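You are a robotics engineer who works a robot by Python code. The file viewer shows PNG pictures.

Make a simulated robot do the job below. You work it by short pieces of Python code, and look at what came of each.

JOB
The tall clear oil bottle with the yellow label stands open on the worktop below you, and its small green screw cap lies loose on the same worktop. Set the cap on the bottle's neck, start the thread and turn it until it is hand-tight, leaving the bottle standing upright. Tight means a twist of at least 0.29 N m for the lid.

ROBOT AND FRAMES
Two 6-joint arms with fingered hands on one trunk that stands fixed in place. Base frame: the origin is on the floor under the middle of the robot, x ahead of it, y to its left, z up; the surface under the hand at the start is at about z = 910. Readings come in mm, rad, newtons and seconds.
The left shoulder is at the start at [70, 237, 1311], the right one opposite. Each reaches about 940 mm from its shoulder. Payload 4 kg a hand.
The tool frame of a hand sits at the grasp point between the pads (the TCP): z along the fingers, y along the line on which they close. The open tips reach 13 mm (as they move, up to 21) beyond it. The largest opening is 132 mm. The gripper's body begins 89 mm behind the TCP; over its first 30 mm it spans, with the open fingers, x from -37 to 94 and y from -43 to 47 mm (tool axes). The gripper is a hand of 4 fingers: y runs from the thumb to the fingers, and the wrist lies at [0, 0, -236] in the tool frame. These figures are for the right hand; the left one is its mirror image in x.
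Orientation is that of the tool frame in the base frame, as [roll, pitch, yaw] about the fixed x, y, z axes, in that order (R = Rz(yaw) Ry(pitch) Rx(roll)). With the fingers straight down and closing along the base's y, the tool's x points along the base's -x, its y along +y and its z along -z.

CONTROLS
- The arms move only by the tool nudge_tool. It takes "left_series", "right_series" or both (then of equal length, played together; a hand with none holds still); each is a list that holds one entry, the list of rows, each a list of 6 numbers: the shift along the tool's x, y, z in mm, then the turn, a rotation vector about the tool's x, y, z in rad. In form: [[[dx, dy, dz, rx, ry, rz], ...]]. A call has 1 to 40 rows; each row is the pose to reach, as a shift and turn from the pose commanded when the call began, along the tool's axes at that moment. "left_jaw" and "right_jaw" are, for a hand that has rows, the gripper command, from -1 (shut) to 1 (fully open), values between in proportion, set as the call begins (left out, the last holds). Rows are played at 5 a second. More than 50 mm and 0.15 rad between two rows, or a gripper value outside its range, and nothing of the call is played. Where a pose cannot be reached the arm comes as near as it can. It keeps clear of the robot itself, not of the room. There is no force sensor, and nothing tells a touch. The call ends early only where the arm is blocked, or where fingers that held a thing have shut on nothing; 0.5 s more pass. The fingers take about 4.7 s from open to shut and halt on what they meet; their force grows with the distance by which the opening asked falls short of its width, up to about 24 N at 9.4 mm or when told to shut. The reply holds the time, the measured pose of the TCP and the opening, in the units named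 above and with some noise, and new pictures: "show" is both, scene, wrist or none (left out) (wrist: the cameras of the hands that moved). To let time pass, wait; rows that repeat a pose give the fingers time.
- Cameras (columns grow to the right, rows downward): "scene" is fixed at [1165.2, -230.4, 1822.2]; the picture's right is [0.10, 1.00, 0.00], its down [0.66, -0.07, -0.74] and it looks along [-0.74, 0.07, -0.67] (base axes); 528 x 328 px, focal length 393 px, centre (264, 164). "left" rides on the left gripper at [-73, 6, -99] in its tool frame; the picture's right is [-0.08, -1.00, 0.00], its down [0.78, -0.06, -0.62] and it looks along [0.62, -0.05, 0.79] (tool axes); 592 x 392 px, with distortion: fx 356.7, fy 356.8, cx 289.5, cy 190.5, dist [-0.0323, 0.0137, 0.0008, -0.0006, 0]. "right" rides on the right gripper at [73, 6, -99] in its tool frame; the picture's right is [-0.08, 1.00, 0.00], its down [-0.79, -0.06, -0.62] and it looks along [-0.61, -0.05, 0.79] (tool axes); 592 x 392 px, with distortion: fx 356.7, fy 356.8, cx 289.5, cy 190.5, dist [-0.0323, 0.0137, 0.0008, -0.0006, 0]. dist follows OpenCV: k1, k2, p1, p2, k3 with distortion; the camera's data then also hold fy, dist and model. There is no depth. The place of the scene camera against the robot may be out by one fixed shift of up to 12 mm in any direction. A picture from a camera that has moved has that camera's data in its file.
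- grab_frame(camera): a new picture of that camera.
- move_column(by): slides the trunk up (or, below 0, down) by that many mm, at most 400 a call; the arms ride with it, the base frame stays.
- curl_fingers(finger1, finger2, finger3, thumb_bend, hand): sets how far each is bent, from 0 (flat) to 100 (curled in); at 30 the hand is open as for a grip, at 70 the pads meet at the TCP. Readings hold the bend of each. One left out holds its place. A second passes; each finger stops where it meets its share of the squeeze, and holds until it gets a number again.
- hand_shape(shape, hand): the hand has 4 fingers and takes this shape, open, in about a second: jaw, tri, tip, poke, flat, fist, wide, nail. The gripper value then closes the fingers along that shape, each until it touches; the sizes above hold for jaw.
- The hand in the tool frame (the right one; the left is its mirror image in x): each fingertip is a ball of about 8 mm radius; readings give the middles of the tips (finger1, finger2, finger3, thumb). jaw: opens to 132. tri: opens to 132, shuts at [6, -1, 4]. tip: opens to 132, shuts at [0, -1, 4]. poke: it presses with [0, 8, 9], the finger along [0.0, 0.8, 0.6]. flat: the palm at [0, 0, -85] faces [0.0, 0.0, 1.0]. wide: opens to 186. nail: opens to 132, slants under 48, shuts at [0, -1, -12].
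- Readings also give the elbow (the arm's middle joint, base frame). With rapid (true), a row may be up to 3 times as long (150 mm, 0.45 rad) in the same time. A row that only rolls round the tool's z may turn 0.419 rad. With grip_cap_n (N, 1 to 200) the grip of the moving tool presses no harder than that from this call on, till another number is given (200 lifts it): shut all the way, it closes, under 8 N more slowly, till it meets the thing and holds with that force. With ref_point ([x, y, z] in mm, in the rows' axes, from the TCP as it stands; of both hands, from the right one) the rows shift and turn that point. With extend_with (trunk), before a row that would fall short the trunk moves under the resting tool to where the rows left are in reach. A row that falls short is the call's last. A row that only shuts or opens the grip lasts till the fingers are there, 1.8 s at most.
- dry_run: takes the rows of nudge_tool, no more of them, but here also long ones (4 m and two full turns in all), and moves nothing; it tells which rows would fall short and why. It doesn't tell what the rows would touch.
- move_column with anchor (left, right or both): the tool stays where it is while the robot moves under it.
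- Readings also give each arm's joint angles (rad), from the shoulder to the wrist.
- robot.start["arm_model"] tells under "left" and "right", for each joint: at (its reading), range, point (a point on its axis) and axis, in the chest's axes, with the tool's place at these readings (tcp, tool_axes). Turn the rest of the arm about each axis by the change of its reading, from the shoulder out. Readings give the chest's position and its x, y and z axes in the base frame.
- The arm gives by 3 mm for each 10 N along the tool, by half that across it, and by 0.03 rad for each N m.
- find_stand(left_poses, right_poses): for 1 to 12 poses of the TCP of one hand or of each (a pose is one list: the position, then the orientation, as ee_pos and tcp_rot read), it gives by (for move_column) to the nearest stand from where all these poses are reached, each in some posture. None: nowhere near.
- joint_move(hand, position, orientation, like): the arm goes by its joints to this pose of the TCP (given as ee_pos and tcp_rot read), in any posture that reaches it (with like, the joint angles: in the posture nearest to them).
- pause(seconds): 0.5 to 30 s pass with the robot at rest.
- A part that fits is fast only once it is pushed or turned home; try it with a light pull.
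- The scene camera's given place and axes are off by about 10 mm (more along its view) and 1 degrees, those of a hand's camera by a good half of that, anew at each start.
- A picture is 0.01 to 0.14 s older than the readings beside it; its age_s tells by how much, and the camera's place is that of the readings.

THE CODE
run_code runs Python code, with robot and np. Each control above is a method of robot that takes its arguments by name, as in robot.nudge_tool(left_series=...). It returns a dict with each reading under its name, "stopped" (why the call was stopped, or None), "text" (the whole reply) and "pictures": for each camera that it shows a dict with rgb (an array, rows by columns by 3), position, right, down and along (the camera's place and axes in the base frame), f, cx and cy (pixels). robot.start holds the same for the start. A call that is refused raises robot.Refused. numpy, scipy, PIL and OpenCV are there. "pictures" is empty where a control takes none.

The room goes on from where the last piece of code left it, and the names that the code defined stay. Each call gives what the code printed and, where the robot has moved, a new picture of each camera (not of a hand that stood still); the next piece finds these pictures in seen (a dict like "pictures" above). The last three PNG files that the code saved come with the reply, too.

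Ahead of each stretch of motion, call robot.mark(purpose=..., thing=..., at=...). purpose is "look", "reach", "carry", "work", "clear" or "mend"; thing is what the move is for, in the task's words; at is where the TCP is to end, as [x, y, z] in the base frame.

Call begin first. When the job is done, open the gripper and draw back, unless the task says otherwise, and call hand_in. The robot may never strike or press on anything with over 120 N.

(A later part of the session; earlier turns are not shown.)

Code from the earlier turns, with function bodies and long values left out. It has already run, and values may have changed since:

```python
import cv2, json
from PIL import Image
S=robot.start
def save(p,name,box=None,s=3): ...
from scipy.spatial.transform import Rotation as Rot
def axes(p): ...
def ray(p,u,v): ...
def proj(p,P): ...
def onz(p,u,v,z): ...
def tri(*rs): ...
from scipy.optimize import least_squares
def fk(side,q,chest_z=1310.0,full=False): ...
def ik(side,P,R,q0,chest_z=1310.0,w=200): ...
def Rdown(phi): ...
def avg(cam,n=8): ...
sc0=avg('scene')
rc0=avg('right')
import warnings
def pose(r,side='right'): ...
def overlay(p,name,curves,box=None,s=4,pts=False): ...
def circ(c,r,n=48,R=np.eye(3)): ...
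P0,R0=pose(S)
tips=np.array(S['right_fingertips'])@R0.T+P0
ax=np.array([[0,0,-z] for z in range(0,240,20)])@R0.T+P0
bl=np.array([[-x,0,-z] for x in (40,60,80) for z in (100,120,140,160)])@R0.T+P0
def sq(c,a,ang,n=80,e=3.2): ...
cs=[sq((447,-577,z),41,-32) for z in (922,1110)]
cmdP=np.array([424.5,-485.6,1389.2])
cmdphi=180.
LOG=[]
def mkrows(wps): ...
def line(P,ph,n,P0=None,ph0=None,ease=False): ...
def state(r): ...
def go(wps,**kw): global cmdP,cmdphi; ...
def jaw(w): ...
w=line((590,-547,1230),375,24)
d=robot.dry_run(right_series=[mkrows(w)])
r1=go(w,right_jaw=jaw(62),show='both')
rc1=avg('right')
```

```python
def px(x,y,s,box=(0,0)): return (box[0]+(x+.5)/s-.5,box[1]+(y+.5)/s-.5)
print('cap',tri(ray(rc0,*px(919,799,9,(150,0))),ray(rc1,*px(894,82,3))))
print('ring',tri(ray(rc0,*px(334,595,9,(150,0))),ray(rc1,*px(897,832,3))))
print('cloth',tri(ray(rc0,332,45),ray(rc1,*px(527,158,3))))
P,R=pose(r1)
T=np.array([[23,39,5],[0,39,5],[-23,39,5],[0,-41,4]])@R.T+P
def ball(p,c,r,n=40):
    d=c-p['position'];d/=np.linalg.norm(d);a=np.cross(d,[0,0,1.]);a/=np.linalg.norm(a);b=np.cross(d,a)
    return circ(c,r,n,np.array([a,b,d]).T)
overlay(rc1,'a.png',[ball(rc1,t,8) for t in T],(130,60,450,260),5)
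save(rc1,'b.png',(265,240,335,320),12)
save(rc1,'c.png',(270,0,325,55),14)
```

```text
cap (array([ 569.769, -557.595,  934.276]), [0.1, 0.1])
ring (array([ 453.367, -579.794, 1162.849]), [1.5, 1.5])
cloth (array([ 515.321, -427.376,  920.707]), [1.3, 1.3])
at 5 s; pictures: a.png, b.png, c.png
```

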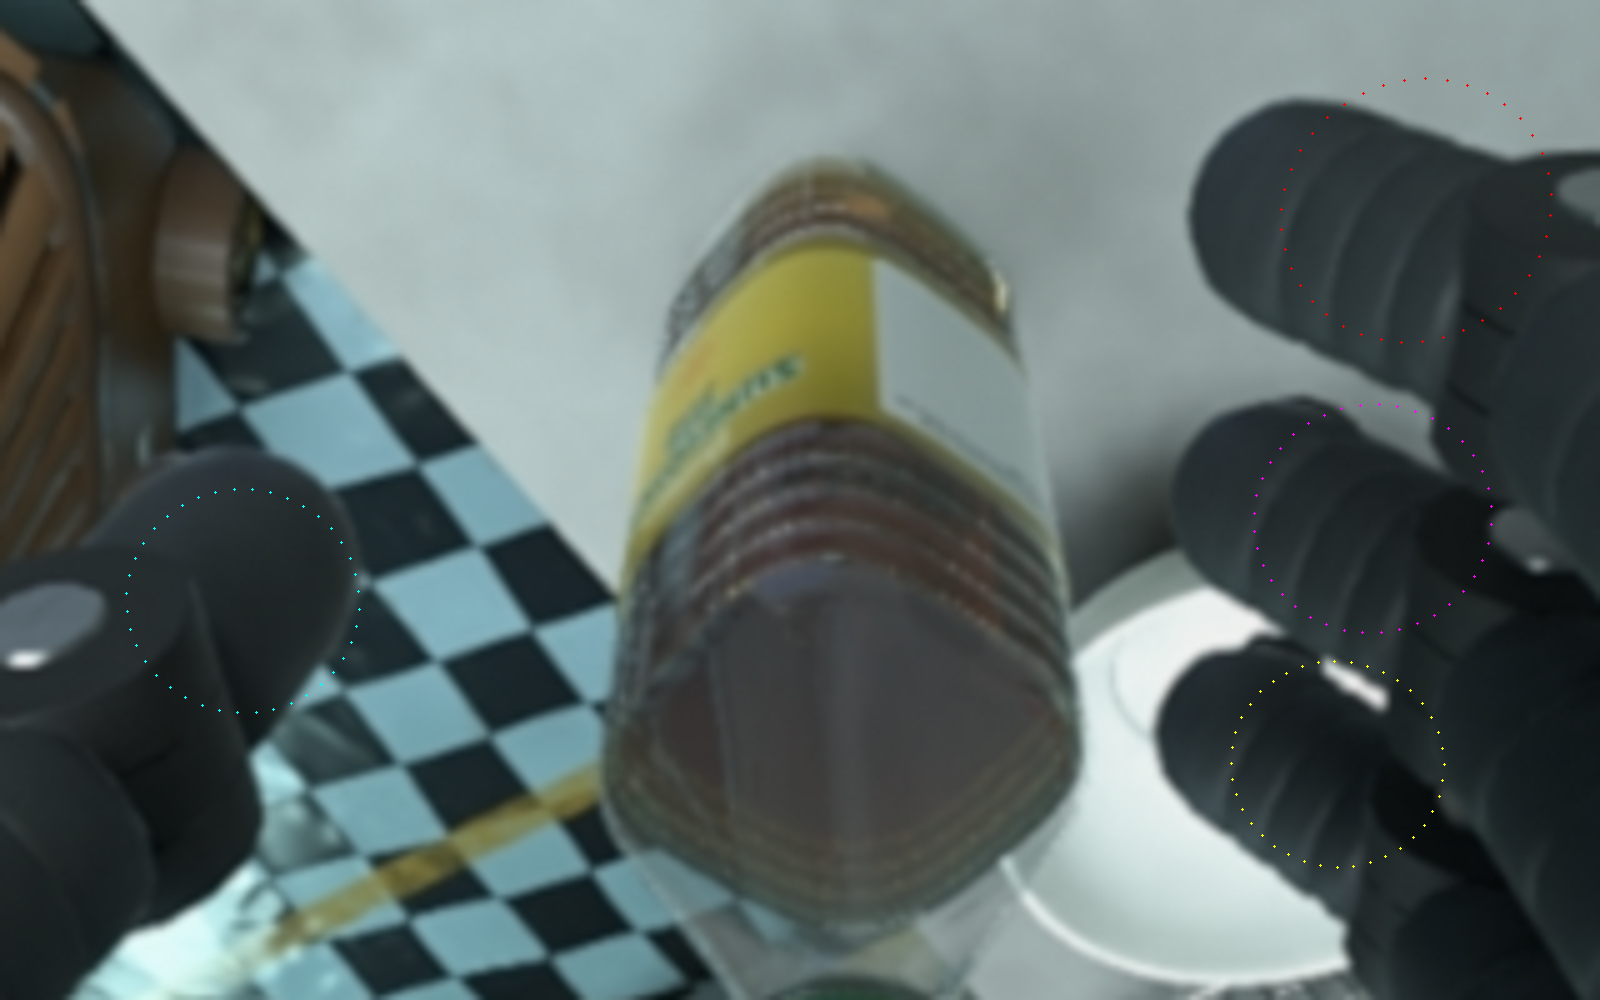

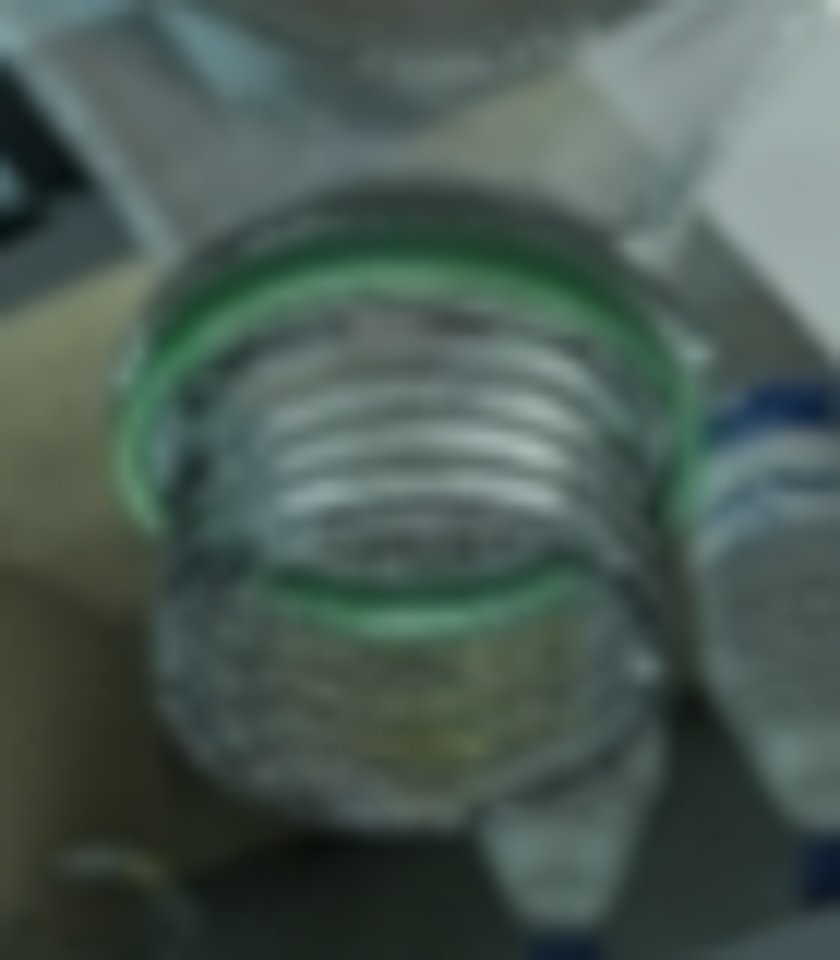

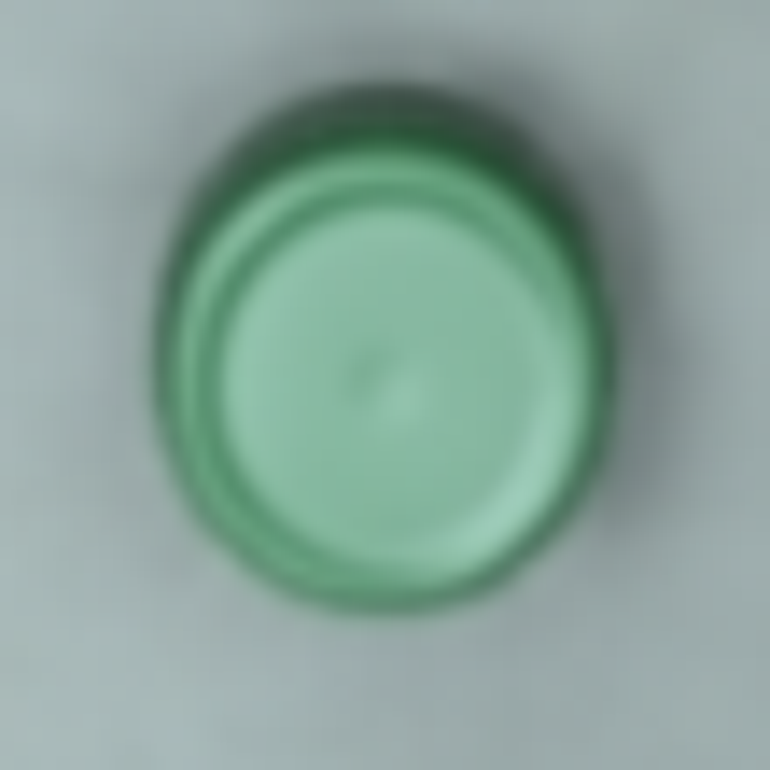

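```python
r2=go(line((571,-556,985),390,11,ease=True),show='both')
rc2=avg('right'); sc2=avg('scene')
save(rc2,'a.png',None,3); save(sc2,'b.png',(0,100,200,328),5)
```

```text
t 8.2 stop None P [ 571.1 -556.3  984.5] dP [ 0.1 -0.3 -0.5] drot [-0.0045, -0.0014, 0.0014] w 61.7 bend [51.0, 51.0, 51.0, 51.0]
  q [-0.988, 2.428, 0.0, 1.278, -0.515, 0.822, -2.356] chest [0.1, 0.7, 1310.0] tips [[22.7, 39.1, 5.3], [0.9, 38.6, 5.2], [-23.8, 38.2, 5.0], [0.1, -40.9, 3.9]]
at 8 s; pictures: scene, right, a.png, b.png
```

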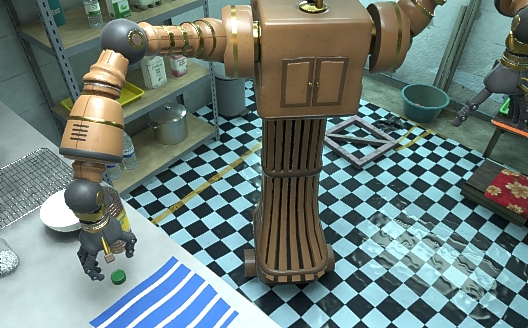

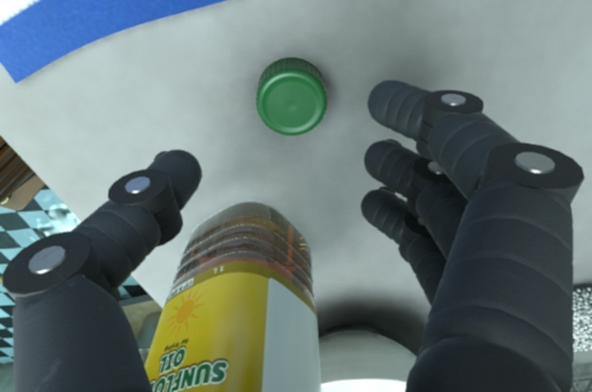

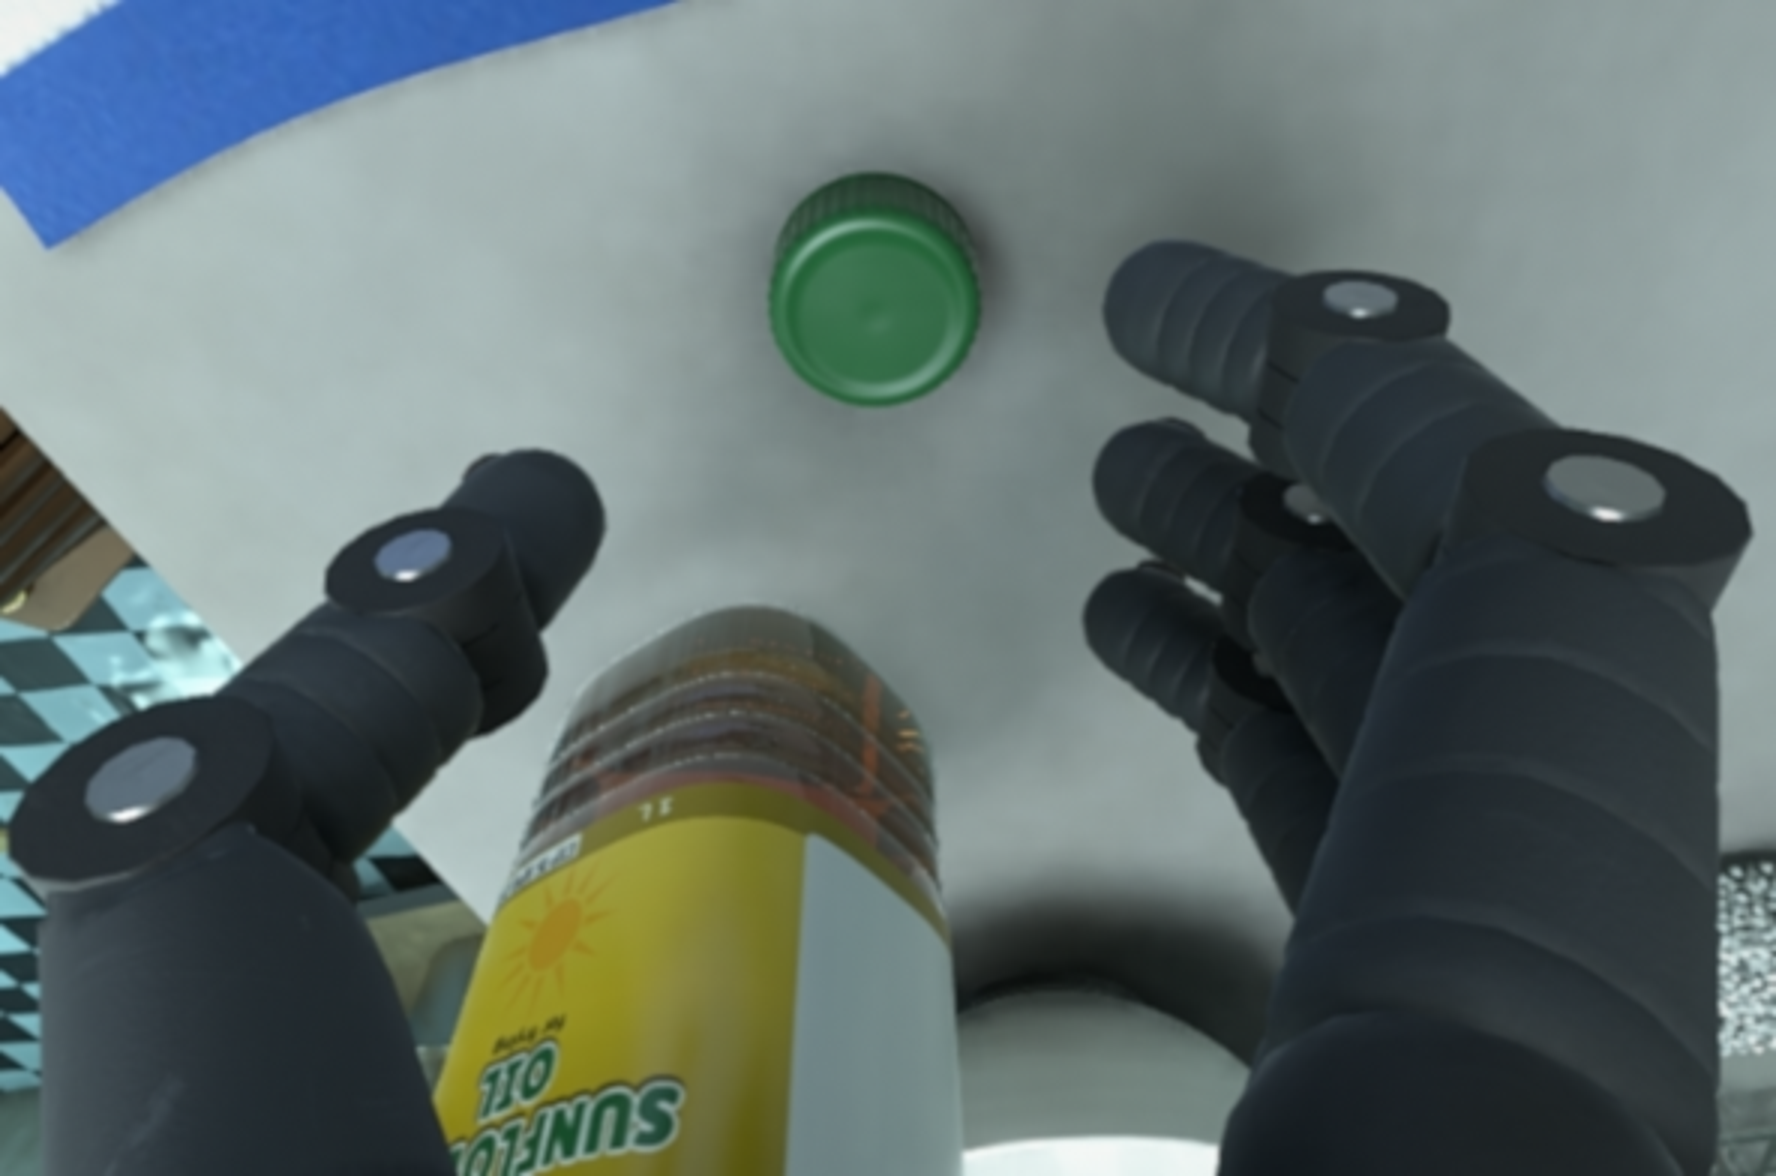

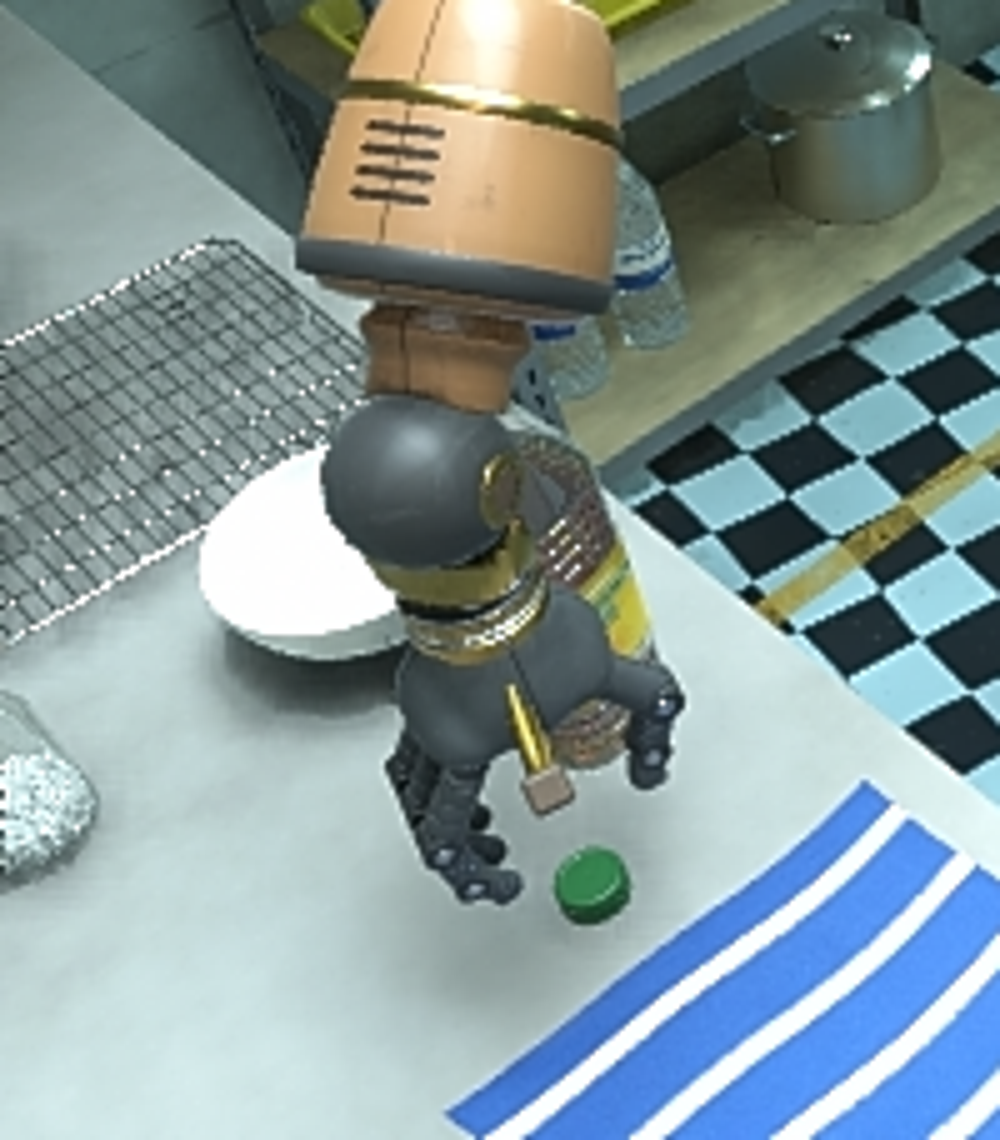

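```python
from scipy import ndimage as ni
def saddles(p,polys,rad=3.5):
    g=cv2.cvtColor(np.asarray(p['rgb']).astype(np.float32),cv2.COLOR_RGB2GRAY)
    s=1.5
    xx=ni.gaussian_filter(g,s,order=(0,2));yy=ni.gaussian_filter(g,s,order=(2,0));xy=ni.gaussian_filter(g,s,order=(1,1))
    r=xy**2-xx*yy
    m=np.zeros(g.shape,np.uint8)
    for po in polys: cv2.fillPoly(m,[np.array(po,np.int32)],1)
    ys,xs=np.nonzero((r==ni.maximum_filter(r,7))&(r>12)&(m>0))
    c=np.c_[xs,ys].astype(np.float32).reshape(-1,1,2)
    c=cv2.cornerSubPix(g,c,(3,3),(-1,-1),(3,40,.001))[:,0]
    t=np.linspace(0,2*np.pi,24,endpoint=False);out=[]
    for u,v in c:
        a=ni.map_coordinates(g,[v+rad*np.sin(t),u+rad*np.cos(t)],order=1)
        if np.corrcoef(a,np.roll(a,12))[0,1]>.9 and a.std()>15: out.append((u,v))
    return np.array(out)
f0=saddles(rc0,[[(370,4),(588,4),(588,140),(560,90),(490,65),(455,110)]])
f1=saddles(rc1,[[(4,4),(88,4),(120,50),(40,45),(30,130),(4,170)],[(190,115),(248,185),(250,250),(130,290),(200,200)]])
fs=saddles(sc0,[[(150,215),(255,130),(250,280),(340,300),(335,180),(460,170),(524,260),(524,324),(290,324)]],3)
for p,f in((rc0,f0),(rc1,f1),(sc0,fs)):
    X=np.array([onz(p,u,v,0)[:2] for u,v in f]); D=X[:,None]-X[None]; d=np.linalg.norm(D,axis=2); d[d==0]=1e9
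    j=d.argmin(1); dd=d.min(1); an=np.degrees(np.arctan2(*D[np.arange(len(X)),j].T[::-1]))%90
    print(len(f),np.median(dd),np.median(an))
save(rc2,'a.png',(245,45,340,145),10)
save(rc0,'b.png',(220,30,440,220),6)
save(rc1,'c.png',(160,30,350,180),7)
```

```text
23 102.60083709083537 36.48671130740169
20 101.54669905681104 33.66279489385438
95 100.43084026438535 34.646352061409715
at 8 s; pictures: a.png, b.png, c.png
```

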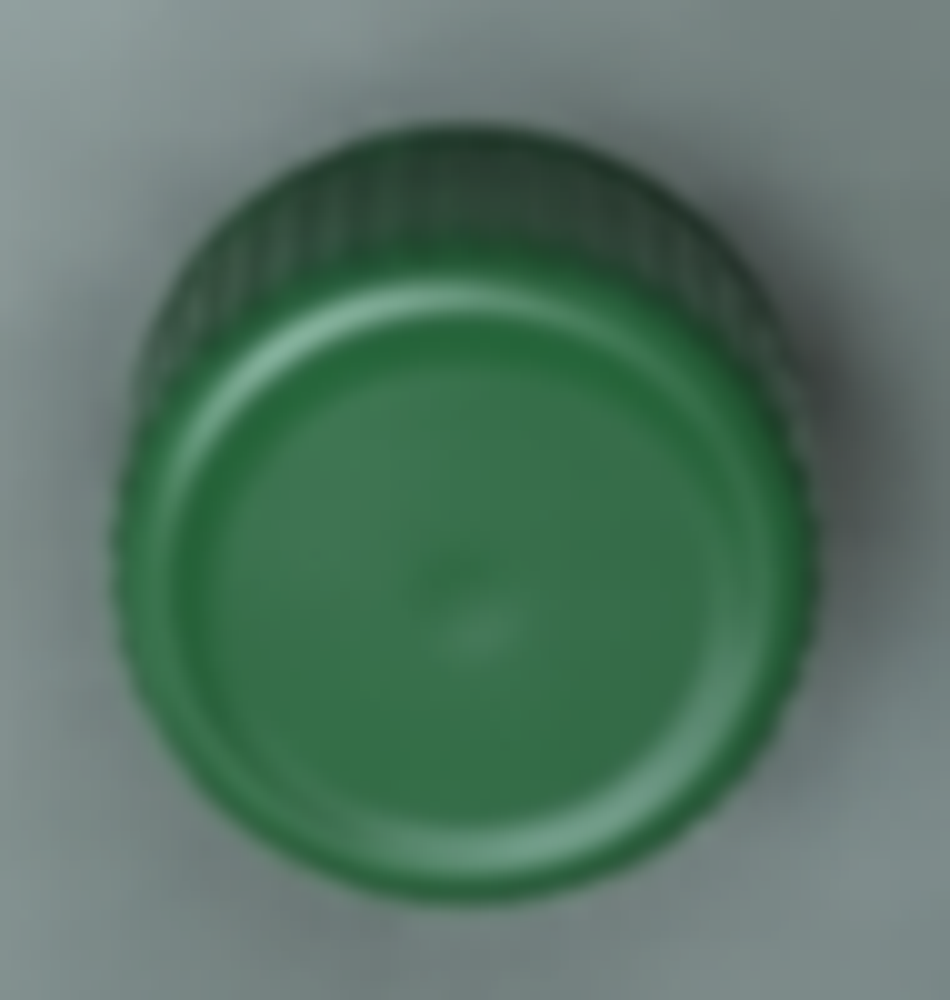

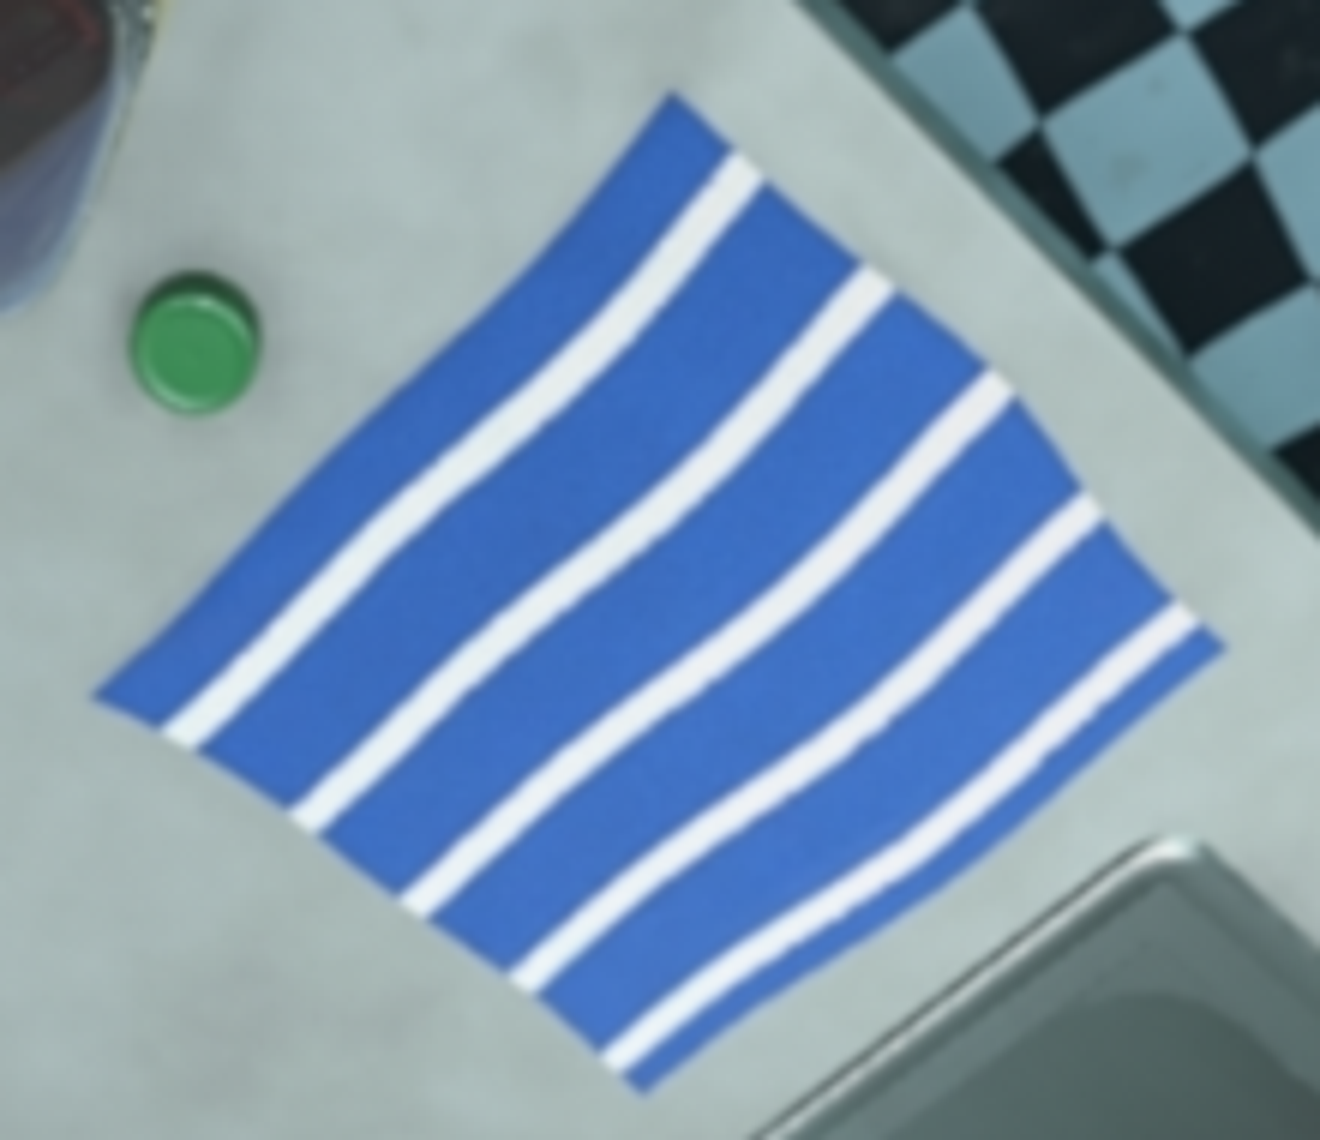

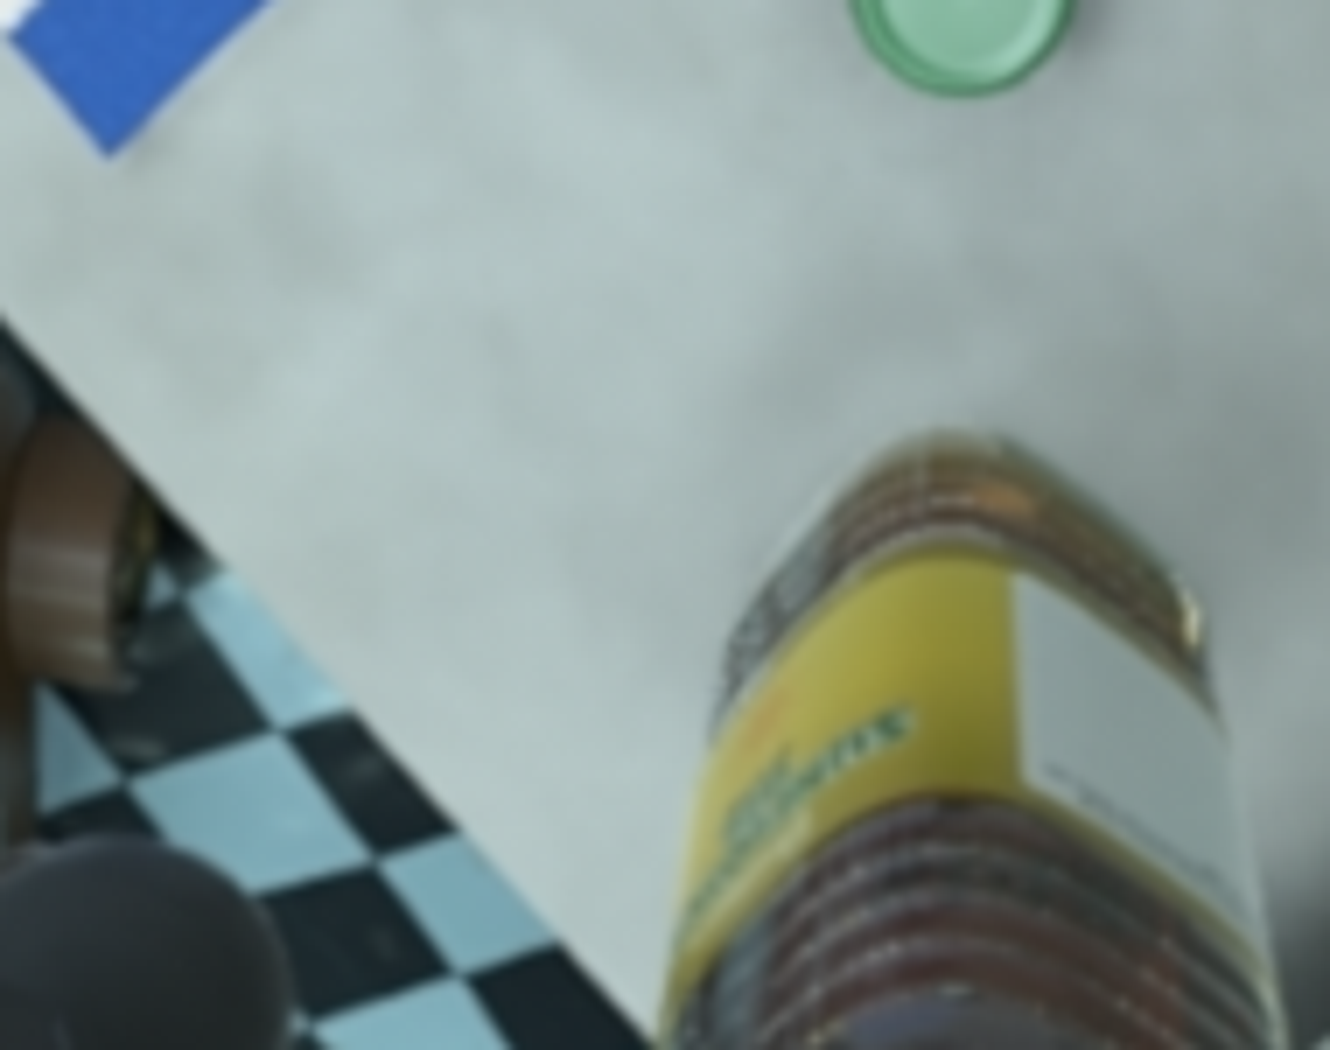

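```python
def R2(a): return np.array([[np.cos(a),-np.sin(a)],[np.sin(a),np.cos(a)]])
Xs=np.array([onz(sc0,u,v,0)[:2] for u,v in fs]); o=Xs[np.linalg.norm(Xs-[0,-300],axis=1).argmin()]
G0=np.array([o[0],o[1],np.radians(34.6),102.])
def index(p,f,G=None):
    G=G0 if G is None else G
    X=np.array([onz(p,u,v,0)[:2] for u,v in f]); I=(X-G[:2])@R2(G[2])/G[3]
    k=np.linalg.norm(I,axis=1).argmin(); off=I[k]-np.round(I[k]); J=I-off
    d=np.linalg.norm(I-I[k],axis=1)
    for rad in (3.2,5,8,12,30):
        s=(d<rad)&(np.abs(J-np.round(J)).max(1)<.25)
        if s.sum()>=7:
            H,_=cv2.findHomography(I[s],np.round(J[s])); J=cv2.perspectiveTransform(I[None],H)[0]
    ok=np.abs(J-np.round(J)).max(1)<.06; print('off',off,ok.sum(),len(ok))
    return f[ok],np.round(J[ok])
V={'s':sc0,'0':rc0,'1':rc1,'2':rc2}
FL={'s':index(sc0,fs),'0':index(rc0,f0),'1':index(rc1,f1)}
OBS={'cap':{'0':px(921,800,9,(150,0)),'1':px(386,385,14,(270,0)),'2':px(467,604,10,(245,45)),'s':px(464,964,8,(60,155))},
'ring':{'0':px(334,595,9,(150,0)),'1':px(411,447,12,(265,240)),'s':px(257,186,8,(60,155))},
'c1':{'0':px(672,88,6,(220,30)),'1':px(108,161,7,(160,30)),'2':px(50,251,3),'s':px(866,629,5,(0,130))},
'c1b':{'0':px(734,147,6,(220,30)),'1':px(6,38,7,(160,30)),'s':px(894,653,5,(0,130))},
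'c2':{'0':px(88,696,6,(220,30)),'s':px(443,964,5,(0,130))},
'c3':{'0':px(1230,647,6,(220,30)),'s':px(1196,915,5,(0,130))},
'lab_lo':{'1':px(1011,568,7,(160,30)),'2':px(806,833,3),'s':px(392,696,8,(60,155))},
'lab_hi':{'1':px(1026,782,7,(160,30)),'0':px(787,80,9,(150,0)),'s':px(344,568,8,(60,155))}}
def adj(p,x,e=None):
    A=axes(p); u,_,vt=np.linalg.svd(A); A=u@vt
    q=dict(p); pos=np.array(p['position'])+A@x[:3]; A=A@Rot.from_rotvec(x[3:6]).as_matrix()
    if e is not None: pos=pos+e[:3]; A=Rot.from_rotvec(e[3:6]).as_matrix()@A
    q['position']=pos; q['right'],q['down'],q['along']=A.T; return q
def bundle():
    hv=[k for k in V if k!='s']; names=list(OBS)
    X0=np.r_[np.zeros(12),G0,np.zeros(6*len(hv)),np.concatenate([tri(*[ray(V[k],*uv) for k,uv in OBS[n].items()])[0] for n in names])]
    def unpack(x):
        C={'s':adj(V['s'],x[6:12])}; E=x[16:16+6*len(hv)].reshape(-1,6)
        for k,e in zip(hv,E): C[k]=adj(V[k],x[:6],e)
        return C,E,dict(zip(names,x[16+6*len(hv):].reshape(-1,3)))
    def f(x,verb=False):
        C,E,PT=unpack(x); r=[x[:3]/4,x[3:6]/.008,x[6:9]/14,x[9:12]/.015,(E[:,:3]/.3).ravel(),(E[:,3:]/.001).ravel()]
        for k,(uv,I) in FL.items():
            W=np.c_[x[12:14]+x[15]*I@R2(x[14]).T,np.zeros(len(I))]; d=proj(C[k],W)-uv; r.append(d.ravel()/.3)
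            if verb: print('floor',k,d.std())
        for n in names:
            for k,uv in OBS[n].items():
                d=proj(C[k],PT[n])[0]-uv; r.append(d/.4)
                if verb and np.abs(d).max()>.5: print(n,k,d)
        return np.concatenate(r)
    s=least_squares(f,X0,x_scale='jac',loss='soft_l1'); f(s.x,True)
    sd=np.sqrt(np.diag(np.linalg.inv(s.jac.T@s.jac)))
    C,E,PT=unpack(s.x); print('hand',s.x[:3],np.degrees(s.x[3:6]),'sd',sd[:3],np.degrees(sd[3:6])); print('scene',s.x[6:9],np.degrees(s.x[9:12]),'grid',s.x[12:16]); print(E*[1,1,1,1e3,1e3,1e3])
    for i,n in enumerate(names): print(n,PT[n],sd[16+6*len(hv)+3*i:][:3])
    return s.x,C,PT
BX,C,PT=bundle()
P,R=pose(r2); T=np.array([[23,39,5],[0,39,5],[-23,39,5],[0,-41,4]])@R.T+P
overlay(C['2'],'a.png',[ball(C['2'],t,8) for t in T]+[circ(PT['cap']-[0,0,1.5],16.5),circ(PT['cap']-[0,0,15],16.5)],(130,40,450,260),5)
```

```text
off [0. 0.] 51 95
off [-0.002  0.12 ] 17 23
off [ 0.09  -0.124] 15 20
floor s 1.7957895005024576
floor 0 1.8638591235909965
floor 1 0.8744270744277566
cap 1 [ 1.294 -0.098]
ring 0 [-6.236  0.148]
ring s [ 0.741 -0.372]
c1 0 [0.818 0.114]
c1 1 [-1.206 -1.016]
c1 s [-0.095 -0.944]
c1b s [-0.683 -1.318]
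c2 s [-1.711 -0.036]
c3 s [-1.353  0.179]
lab_hi 0 [-27.8     0.164]
lab_hi s [9.047 8.084]
hand [  9.816 -42.77   14.395] [-2.35  -0.264 -0.597] sd [ 2.358  8.223 10.574] [0.167 0.423 0.528]
scene [ 31.797  96.017 -16.898] [ 2.318 -1.195  1.211] grid [  -6.259 -328.073    0.596  105.757]
[[ -0.036   0.054   0.065  -0.      0.81  -30.489]
 [ 11.246   0.405  -0.083   0.471   0.078   0.411]
 [ -0.652  -5.109  -0.014  -0.897   0.6     0.864]]
cap [ 581.998 -564.618  868.875] [ 1.081  1.287 11.749]
ring [ 447.607 -591.515 1106.019] [ 1.366  1.313 12.808]
c1 [ 523.469 -423.828  860.932] [ 1.819  1.71  12.026]
c1b [ 540.464 -408.515  860.626] [ 2.001  1.241 11.837]
c2 [ 702.816 -621.775  855.218] [ 1.99   3.057 11.245]
c3 [ 719.891 -248.755  855.292] [ 4.04   3.619 10.92 ]
lab_lo [ 512.39  -585.302  929.654] [ 1.667  0.897 12.596]
lab_hi [ 445.469 -603.454  885.571] [ 1.417  1.401 12.058]
at 8 s; pictures: a.png
```

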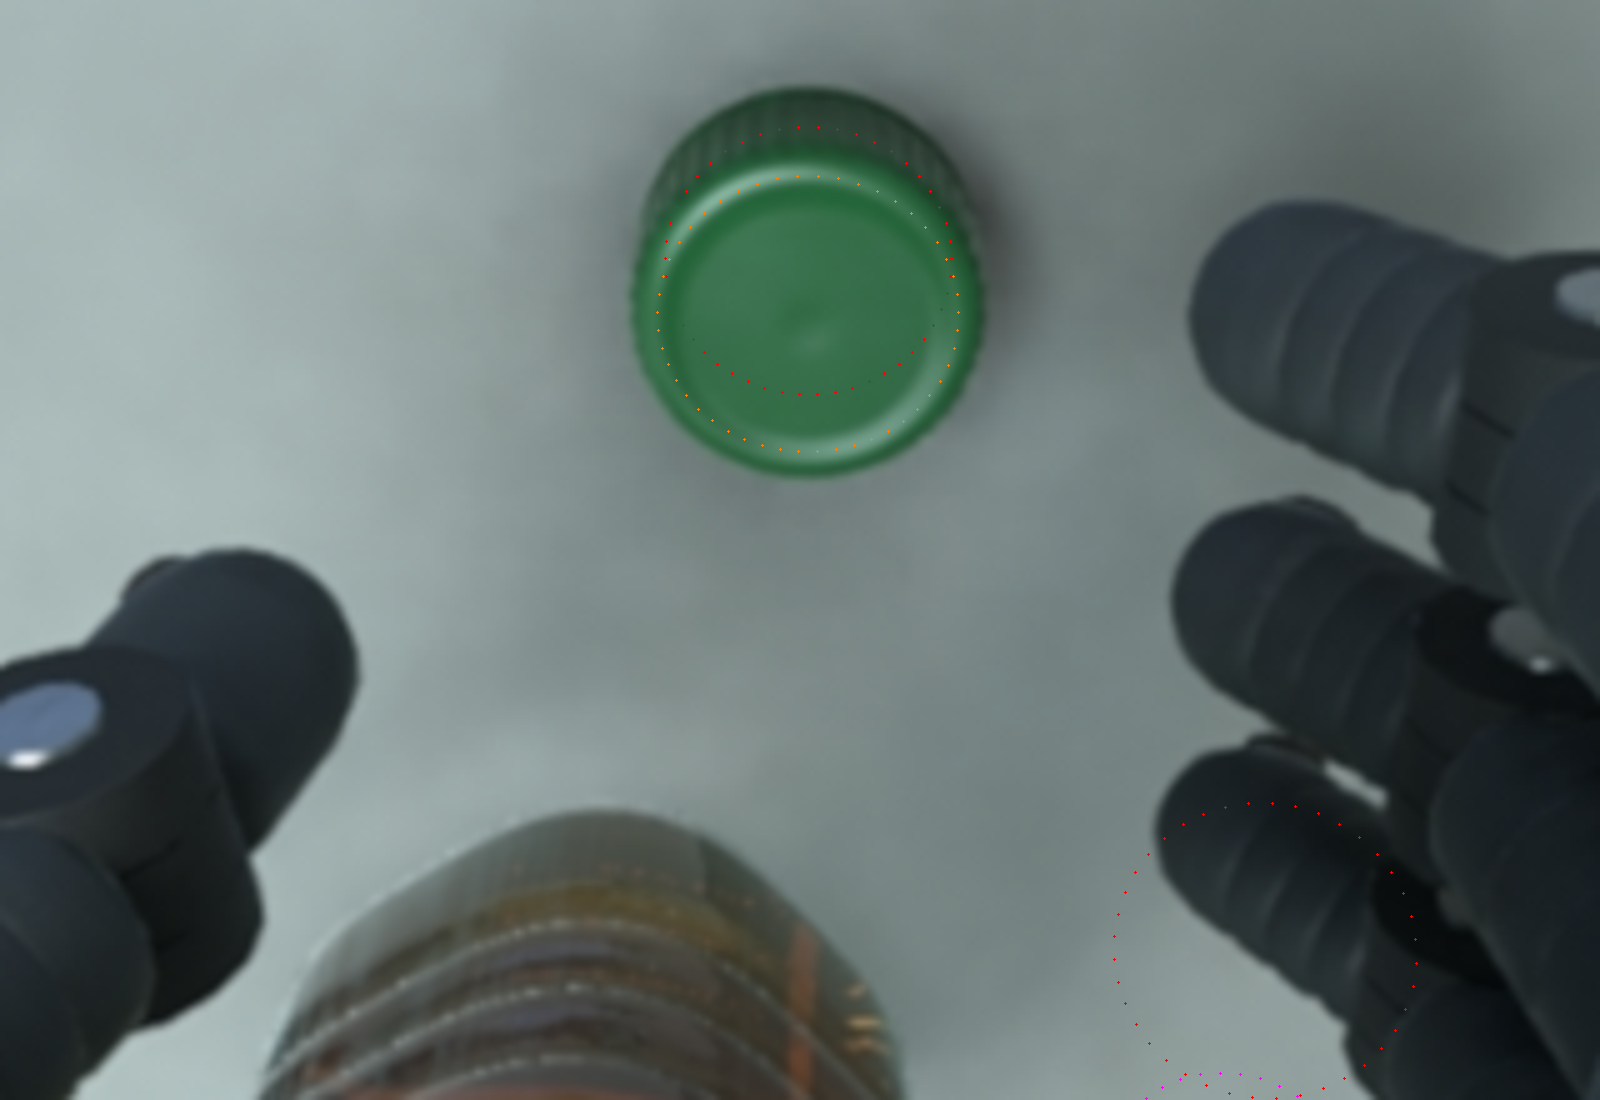

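```python
del OBS['lab_hi']['0']
def floorpts(p,f): return np.array([onz(p,u,v,0)[:2] for u,v in f])
Xs=floorpts(sc0,fs)
for k,p,f in(('0',rc0,f0),('1',rc1,f1)):
    X=floorpts(p,f)
    for x,uv in zip(X,f):
        d=np.linalg.norm(Xs-x,axis=1); j=d.argmin()
        if d[j]<45:
            print(k,x,Xs[j]-x); OBS.setdefault('F%d'%j,{'s':tuple(fs[j])})[k]=tuple(uv)
def bundle(extra=None):
    hv=[k for k in V if k!='s']; names=list(OBS)
    X0=np.r_[np.zeros(12),np.zeros(6*len(hv)),np.concatenate([tri(*[ray(V[k],*uv) for k,uv in OBS[n].items()])[0] for n in names])]
    def unpack(x):
        C={'s':adj(V['s'],x[6:12])}; E=x[12:12+6*len(hv)].reshape(-1,6)
        for k,e in zip(hv,E): C[k]=adj(V[k],x[:6],e)
        return C,E,dict(zip(names,x[12+6*len(hv):].reshape(-1,3)))
    def f(x,verb=False):
        C,E,PT=unpack(x); r=[x[:3]/3.5,x[3:6]/.007,x[6:9]/12,x[9:12]/.012,(E[:,:3]/.3).ravel(),(E[:,3:]/.001).ravel()]
        for n in names:
            if n[0]=='F': r.append([PT[n][2]/1.])
            for k,uv in OBS[n].items():
                d=proj(C[k],PT[n])[0]-uv; z=d/(.25 if n[0]=='F' else .4); r.append(z/(1+z*z/8)**.25)
                if verb and np.abs(d).max()>.5: print(n,k,d)
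        if extra: r.append(extra(C,PT))
        return np.concatenate(r)
    s=least_squares(f,X0,x_scale='jac'); f(s.x,True)
    sd=np.sqrt(np.diag(np.linalg.inv(s.jac.T@s.jac)))
    C,E,PT=unpack(s.x); print('hand',s.x[:3],np.degrees(s.x[3:6]),'sd',sd[:3],np.degrees(sd[3:6])); print('scene',s.x[6:9],np.degrees(s.x[9:12])); print(E*[1,1,1,1e3,1e3,1e3])
    for i,n in enumerate(names):
        if n[0]!='F': print(n,PT[n],sd[12+6*len(hv)+3*i:][:3])
    return s.x,C,PT
BX,C,PT=bundle()
overlay(C['2'],'a.png',[ball(C['2'],t,8) for t in T]+[circ(PT['cap']-[0,0,1.5],16.5),circ(PT['cap']-[0,0,15],16.5)],(130,40,450,260),5)
```

```text
1 [226.696 245.642] [-5.032 20.096]
1 [175.563 328.432] [-7.138 21.937]
1 [207.973 100.091] [-6.452 17.403]
1 [-141.661 -292.912] [-12.806  11.739]
1 [-224.365 -355.557] [-14.011  10.291]
1 [-302.026 -413.846] [-15.389  10.3  ]
1 [-387.382 -471.108] [-17.284   8.202]
1 [-442.67  -385.357] [-18.266   9.491]
1 [-527.358 -442.935] [-18.355   9.367]
1 [-582.702 -358.379] [-20.025  10.664]
1 [-718.654 -325.936] [-22.957  12.679]
1 [-755.522 -469.932] [-21.789   8.613]
1 [-806.865 -377.513] [-23.58   11.783]
1 [-1002.744  -260.55 ] [-26.568  13.879]
ring s [-0.448 -0.849]
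lab_lo s [ 0.686 -0.037]
hand [ 2.916  3.303 -2.222] [ 0.721 -0.136 -0.3  ] sd [0.912 2.004 2.615] [0.132 0.192 0.257]
scene [-10.948  -5.555  14.847] [-0.843  0.006 -0.481]
[[ 0.003  0.039  0.01   0.27  -0.07  -0.012]
 [ 0.184  0.067 -0.102  0.452 -0.725 -0.077]
 [-0.177 -0.1    0.12  -0.152  0.473  0.138]]
cap [ 570.437 -558.131  919.659] [0.668 0.633 3.207]
ring [ 452.507 -581.155 1160.674] [0.611 0.505 3.071]
c1 [ 512.949 -424.041  905.953] [0.847 0.69  3.086]
c1b [ 529.666 -407.558  905.867] [0.911 0.718 3.234]
c2 [ 684.016 -608.872  906.53 ] [1.127 1.306 3.248]
c3 [ 692.027 -252.486  906.737] [1.85  1.503 3.155]
lab_lo [ 496.649 -580.668  966.41 ] [1.075 0.555 3.173]
lab_hi [ 494.07  -581.614 1029.61 ] [2.399 0.895 5.088]
at 8 s; pictures: a.png
```

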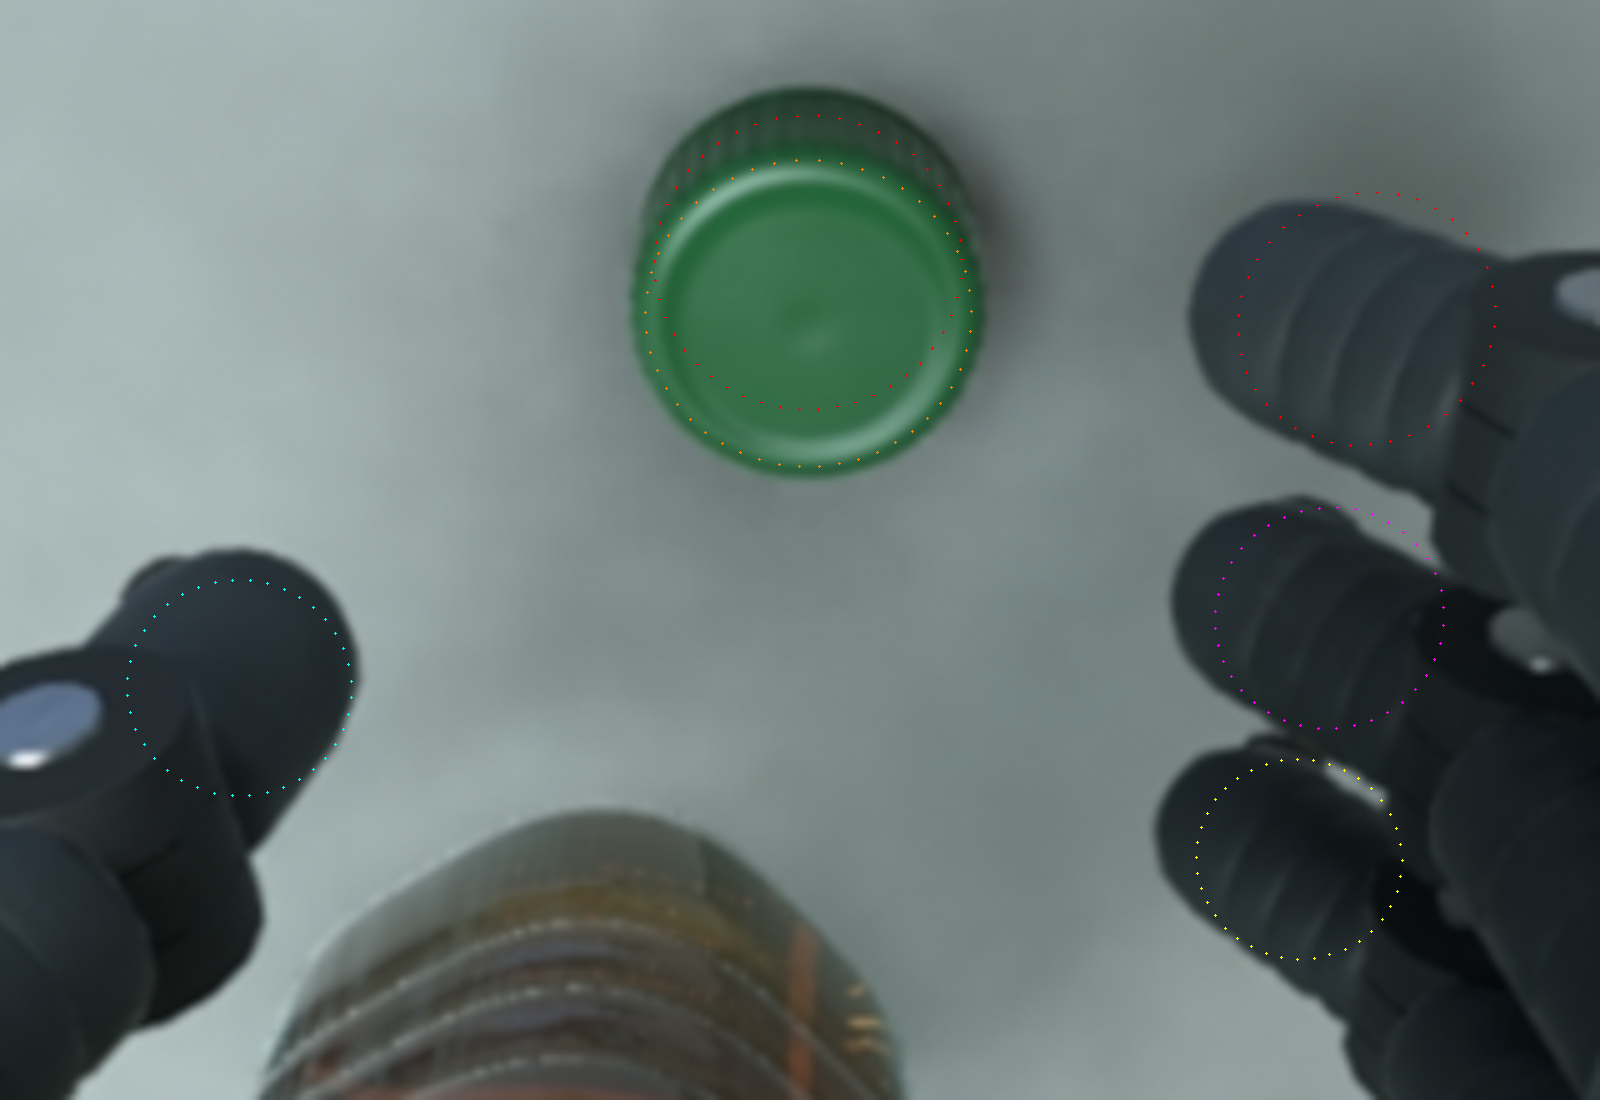

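```python
def edgepts(p,c,r0,r1,n=72,fn=None,angs=None):
    im=np.asarray(p['rgb'],float); g=im[...,0] if fn is None else fn(im); out=[]
    for t in (np.linspace(0,2*np.pi,n,endpoint=False) if angs is None else np.radians(angs)):
        rr=np.arange(r0,r1,.1); a=ni.map_coordinates(g,[c[1]+rr*np.sin(t),c[0]+rr*np.cos(t)],order=3)
        d=np.gradient(ni.gaussian_filter1d(a,4)); pk=[i for i in range(1,len(d)-1) if d[i]>=d[i-1] and d[i]>d[i+1] and d[i]>.5*d.max()]
        if pk: r=rr[pk[-1]]; out.append((c[0]+r*np.cos(t),c[1]+r*np.sin(t)))
    return np.array(out)
def capmodel(c,r,h,f=2.,R=np.eye(3)):
    c=np.array(c,float); z=R[:,2]
    return np.vstack([circ(c-z*h,r,120,R)]+[circ(c-z*(f-f*np.sin(a)),r-f+f*np.cos(a),120,R) for a in np.linspace(0,np.pi/2,5)])
def silres(p,M,E):
    h=cv2.convexHull(proj(p,M).astype(np.float32))
    return np.array([cv2.pointPolygonTest(h,(float(u),float(v)),True) for u,v in E])
E2=edgepts(rc2,(291.3,96),32,44); E1=edgepts(rc1,(297,24.5),14,23)
def ff(x): 
    M=capmodel(x[:3],x[3],x[4]); return np.r_[silres(C['2'],M,E2),silres(C['1'],M,E1),(x[:3]-PT['cap'])*[3,3,1]]
s=least_squares(ff,np.r_[PT['cap'],18,18],diff_step=[1e-4,1e-4,1e-4,3e-3,3e-3],loss='soft_l1',f_scale=.3); print(s.x,np.abs(s.fun).mean()); CAP=s.x
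print('neck top',tri(ray(C['0'],*px(293,660,9,(150,0))),ray(C['1'],*px(411,672,12,(265,240)))))
N=PT['ring']
cs=[circ(N,18),circ(N+[0,0,18],15)]
overlay(C['1'],'a.png',cs,(265,240,335,320),12); overlay(C['0'],'b.png',cs,(155,35,215,100),12)
q=np.array(r2['right_joint angles']); p_,R_,J=fk('right',q,1310,True); W=J[5]; u=J[4]-W; u/=np.linalg.norm(u); print(p_,W,u,r2['right_elbow'],J[3])
def frame(u):
    a=np.cross(u,[0,0,1.]);a/=np.linalg.norm(a);return np.array([a,np.cross(u,a),u]).T
overlay(adj(sc2,BX[6:12]),'c.png',[circ(W+u*d,55,60,frame(u)) for d in(100,120,140)],(40,90,150,230),7)
for cz in (1310,1290,1260):
  for z in(985,930,918):
    qq,e=ik('right',np.array([571,-559,z]),Rdown(390),q,cz); _,_,J=fk('right',qq,cz,True); W_=J[5];u_=J[4]-W_;u_/=np.linalg.norm(u_)
    rim=circ(N+[0,0,18],16)-W_; al=rim@u_; pe=np.linalg.norm(rim-np.outer(al,u_),axis=1)
    print(cz,z,qq,round(e,1),[(round(a),round(b)) for a,b in zip(al[::4],pe[::4])])
```

```text
[ 570.132 -558.203  918.426   18.157   19.006] 0.3300163407322821
neck top (array([ 453.252, -581.042, 1178.205]), [0.2, 0.2])
[ 569.718 -555.885  985.074] [ 569.275 -555.466 1221.373] [-0.709  0.189  0.679] [310.4, -470.5, 1435.4] [ 313.035 -471.247 1433.369]
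1310 985 [-0.997  2.429  0.     1.26  -0.501  0.831 -2.369] 0.0 [(40, 106), (43, 105), (48, 108), (54, 114), (60, 120), (63, 125), (62, 128), (59, 129), (54, 127), (48, 123), (43, 116), (40, 110)]
1310 930 [-1.145  2.46   0.     1.2   -0.393  0.749 -2.436] 0.0 [(70, 79), (73, 77), (78, 80), (84, 85), (88, 92), (91, 98), (90, 103), (87, 105), (82, 104), (76, 99), (72, 92), (69, 85)]
1310 918 [-1.152  2.455  0.     1.223 -0.403  0.705 -2.427] 5.0 [(71, 73), (74, 70), (79, 72), (85, 78), (89, 85), (92, 91), (91, 96), (88, 99), (83, 98), (78, 93), (73, 87), (71, 79)]
1290 985 [-0.947  2.421  0.     1.274 -0.531  0.866 -2.35 ] 0.0 [(44, 104), (47, 104), (52, 107), (58, 112), (64, 117), (67, 123), (67, 126), (64, 127), (59, 125), (52, 121), (47, 115), (44, 108)]
1290 930 [-1.09   2.447  0.     1.225 -0.437  0.777 -2.409] 0.0 [(72, 77), (75, 75), (81, 77), (86, 82), (91, 89), (94, 95), (94, 100), (90, 102), (85, 101), (80, 97), (75, 90), (72, 83)]
1290 918 [-1.123  2.455  0.     1.21  -0.411  0.76  -2.425] 0.0 [(79, 73), (83, 70), (88, 72), (93, 77), (98, 84), (101, 90), (100, 95), (97, 98), (92, 97), (86, 93), (82, 86), (79, 79)]
1260 985 [-0.877  2.412  0.     1.289 -0.566  0.92  -2.33 ] 0.0 [(49, 102), (53, 101), (58, 103), (65, 108), (71, 114), (74, 119), (74, 122), (71, 123), (65, 122), (59, 118), (53, 112), (50, 106)]
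1260 930 [-1.01   2.431  0.     1.256 -0.493  0.823 -2.374] 0.0 [(76, 73), (79, 71), (85, 73), (91, 78), (96, 84), (99, 90), (99, 95), (96, 97), (90, 96), (84, 93), (79, 86), (76, 79)]
1260 918 [-1.041  2.437  0.     1.244 -0.472  0.804 -2.387] 0.0 [(83, 69), (86, 66), (91, 67), (97, 72), (102, 79), (105, 85), (105, 90), (102, 93), (97, 92), (91, 89), (86, 82), (83, 75)]
at 8 s; pictures: a.png, b.png, c.png
```

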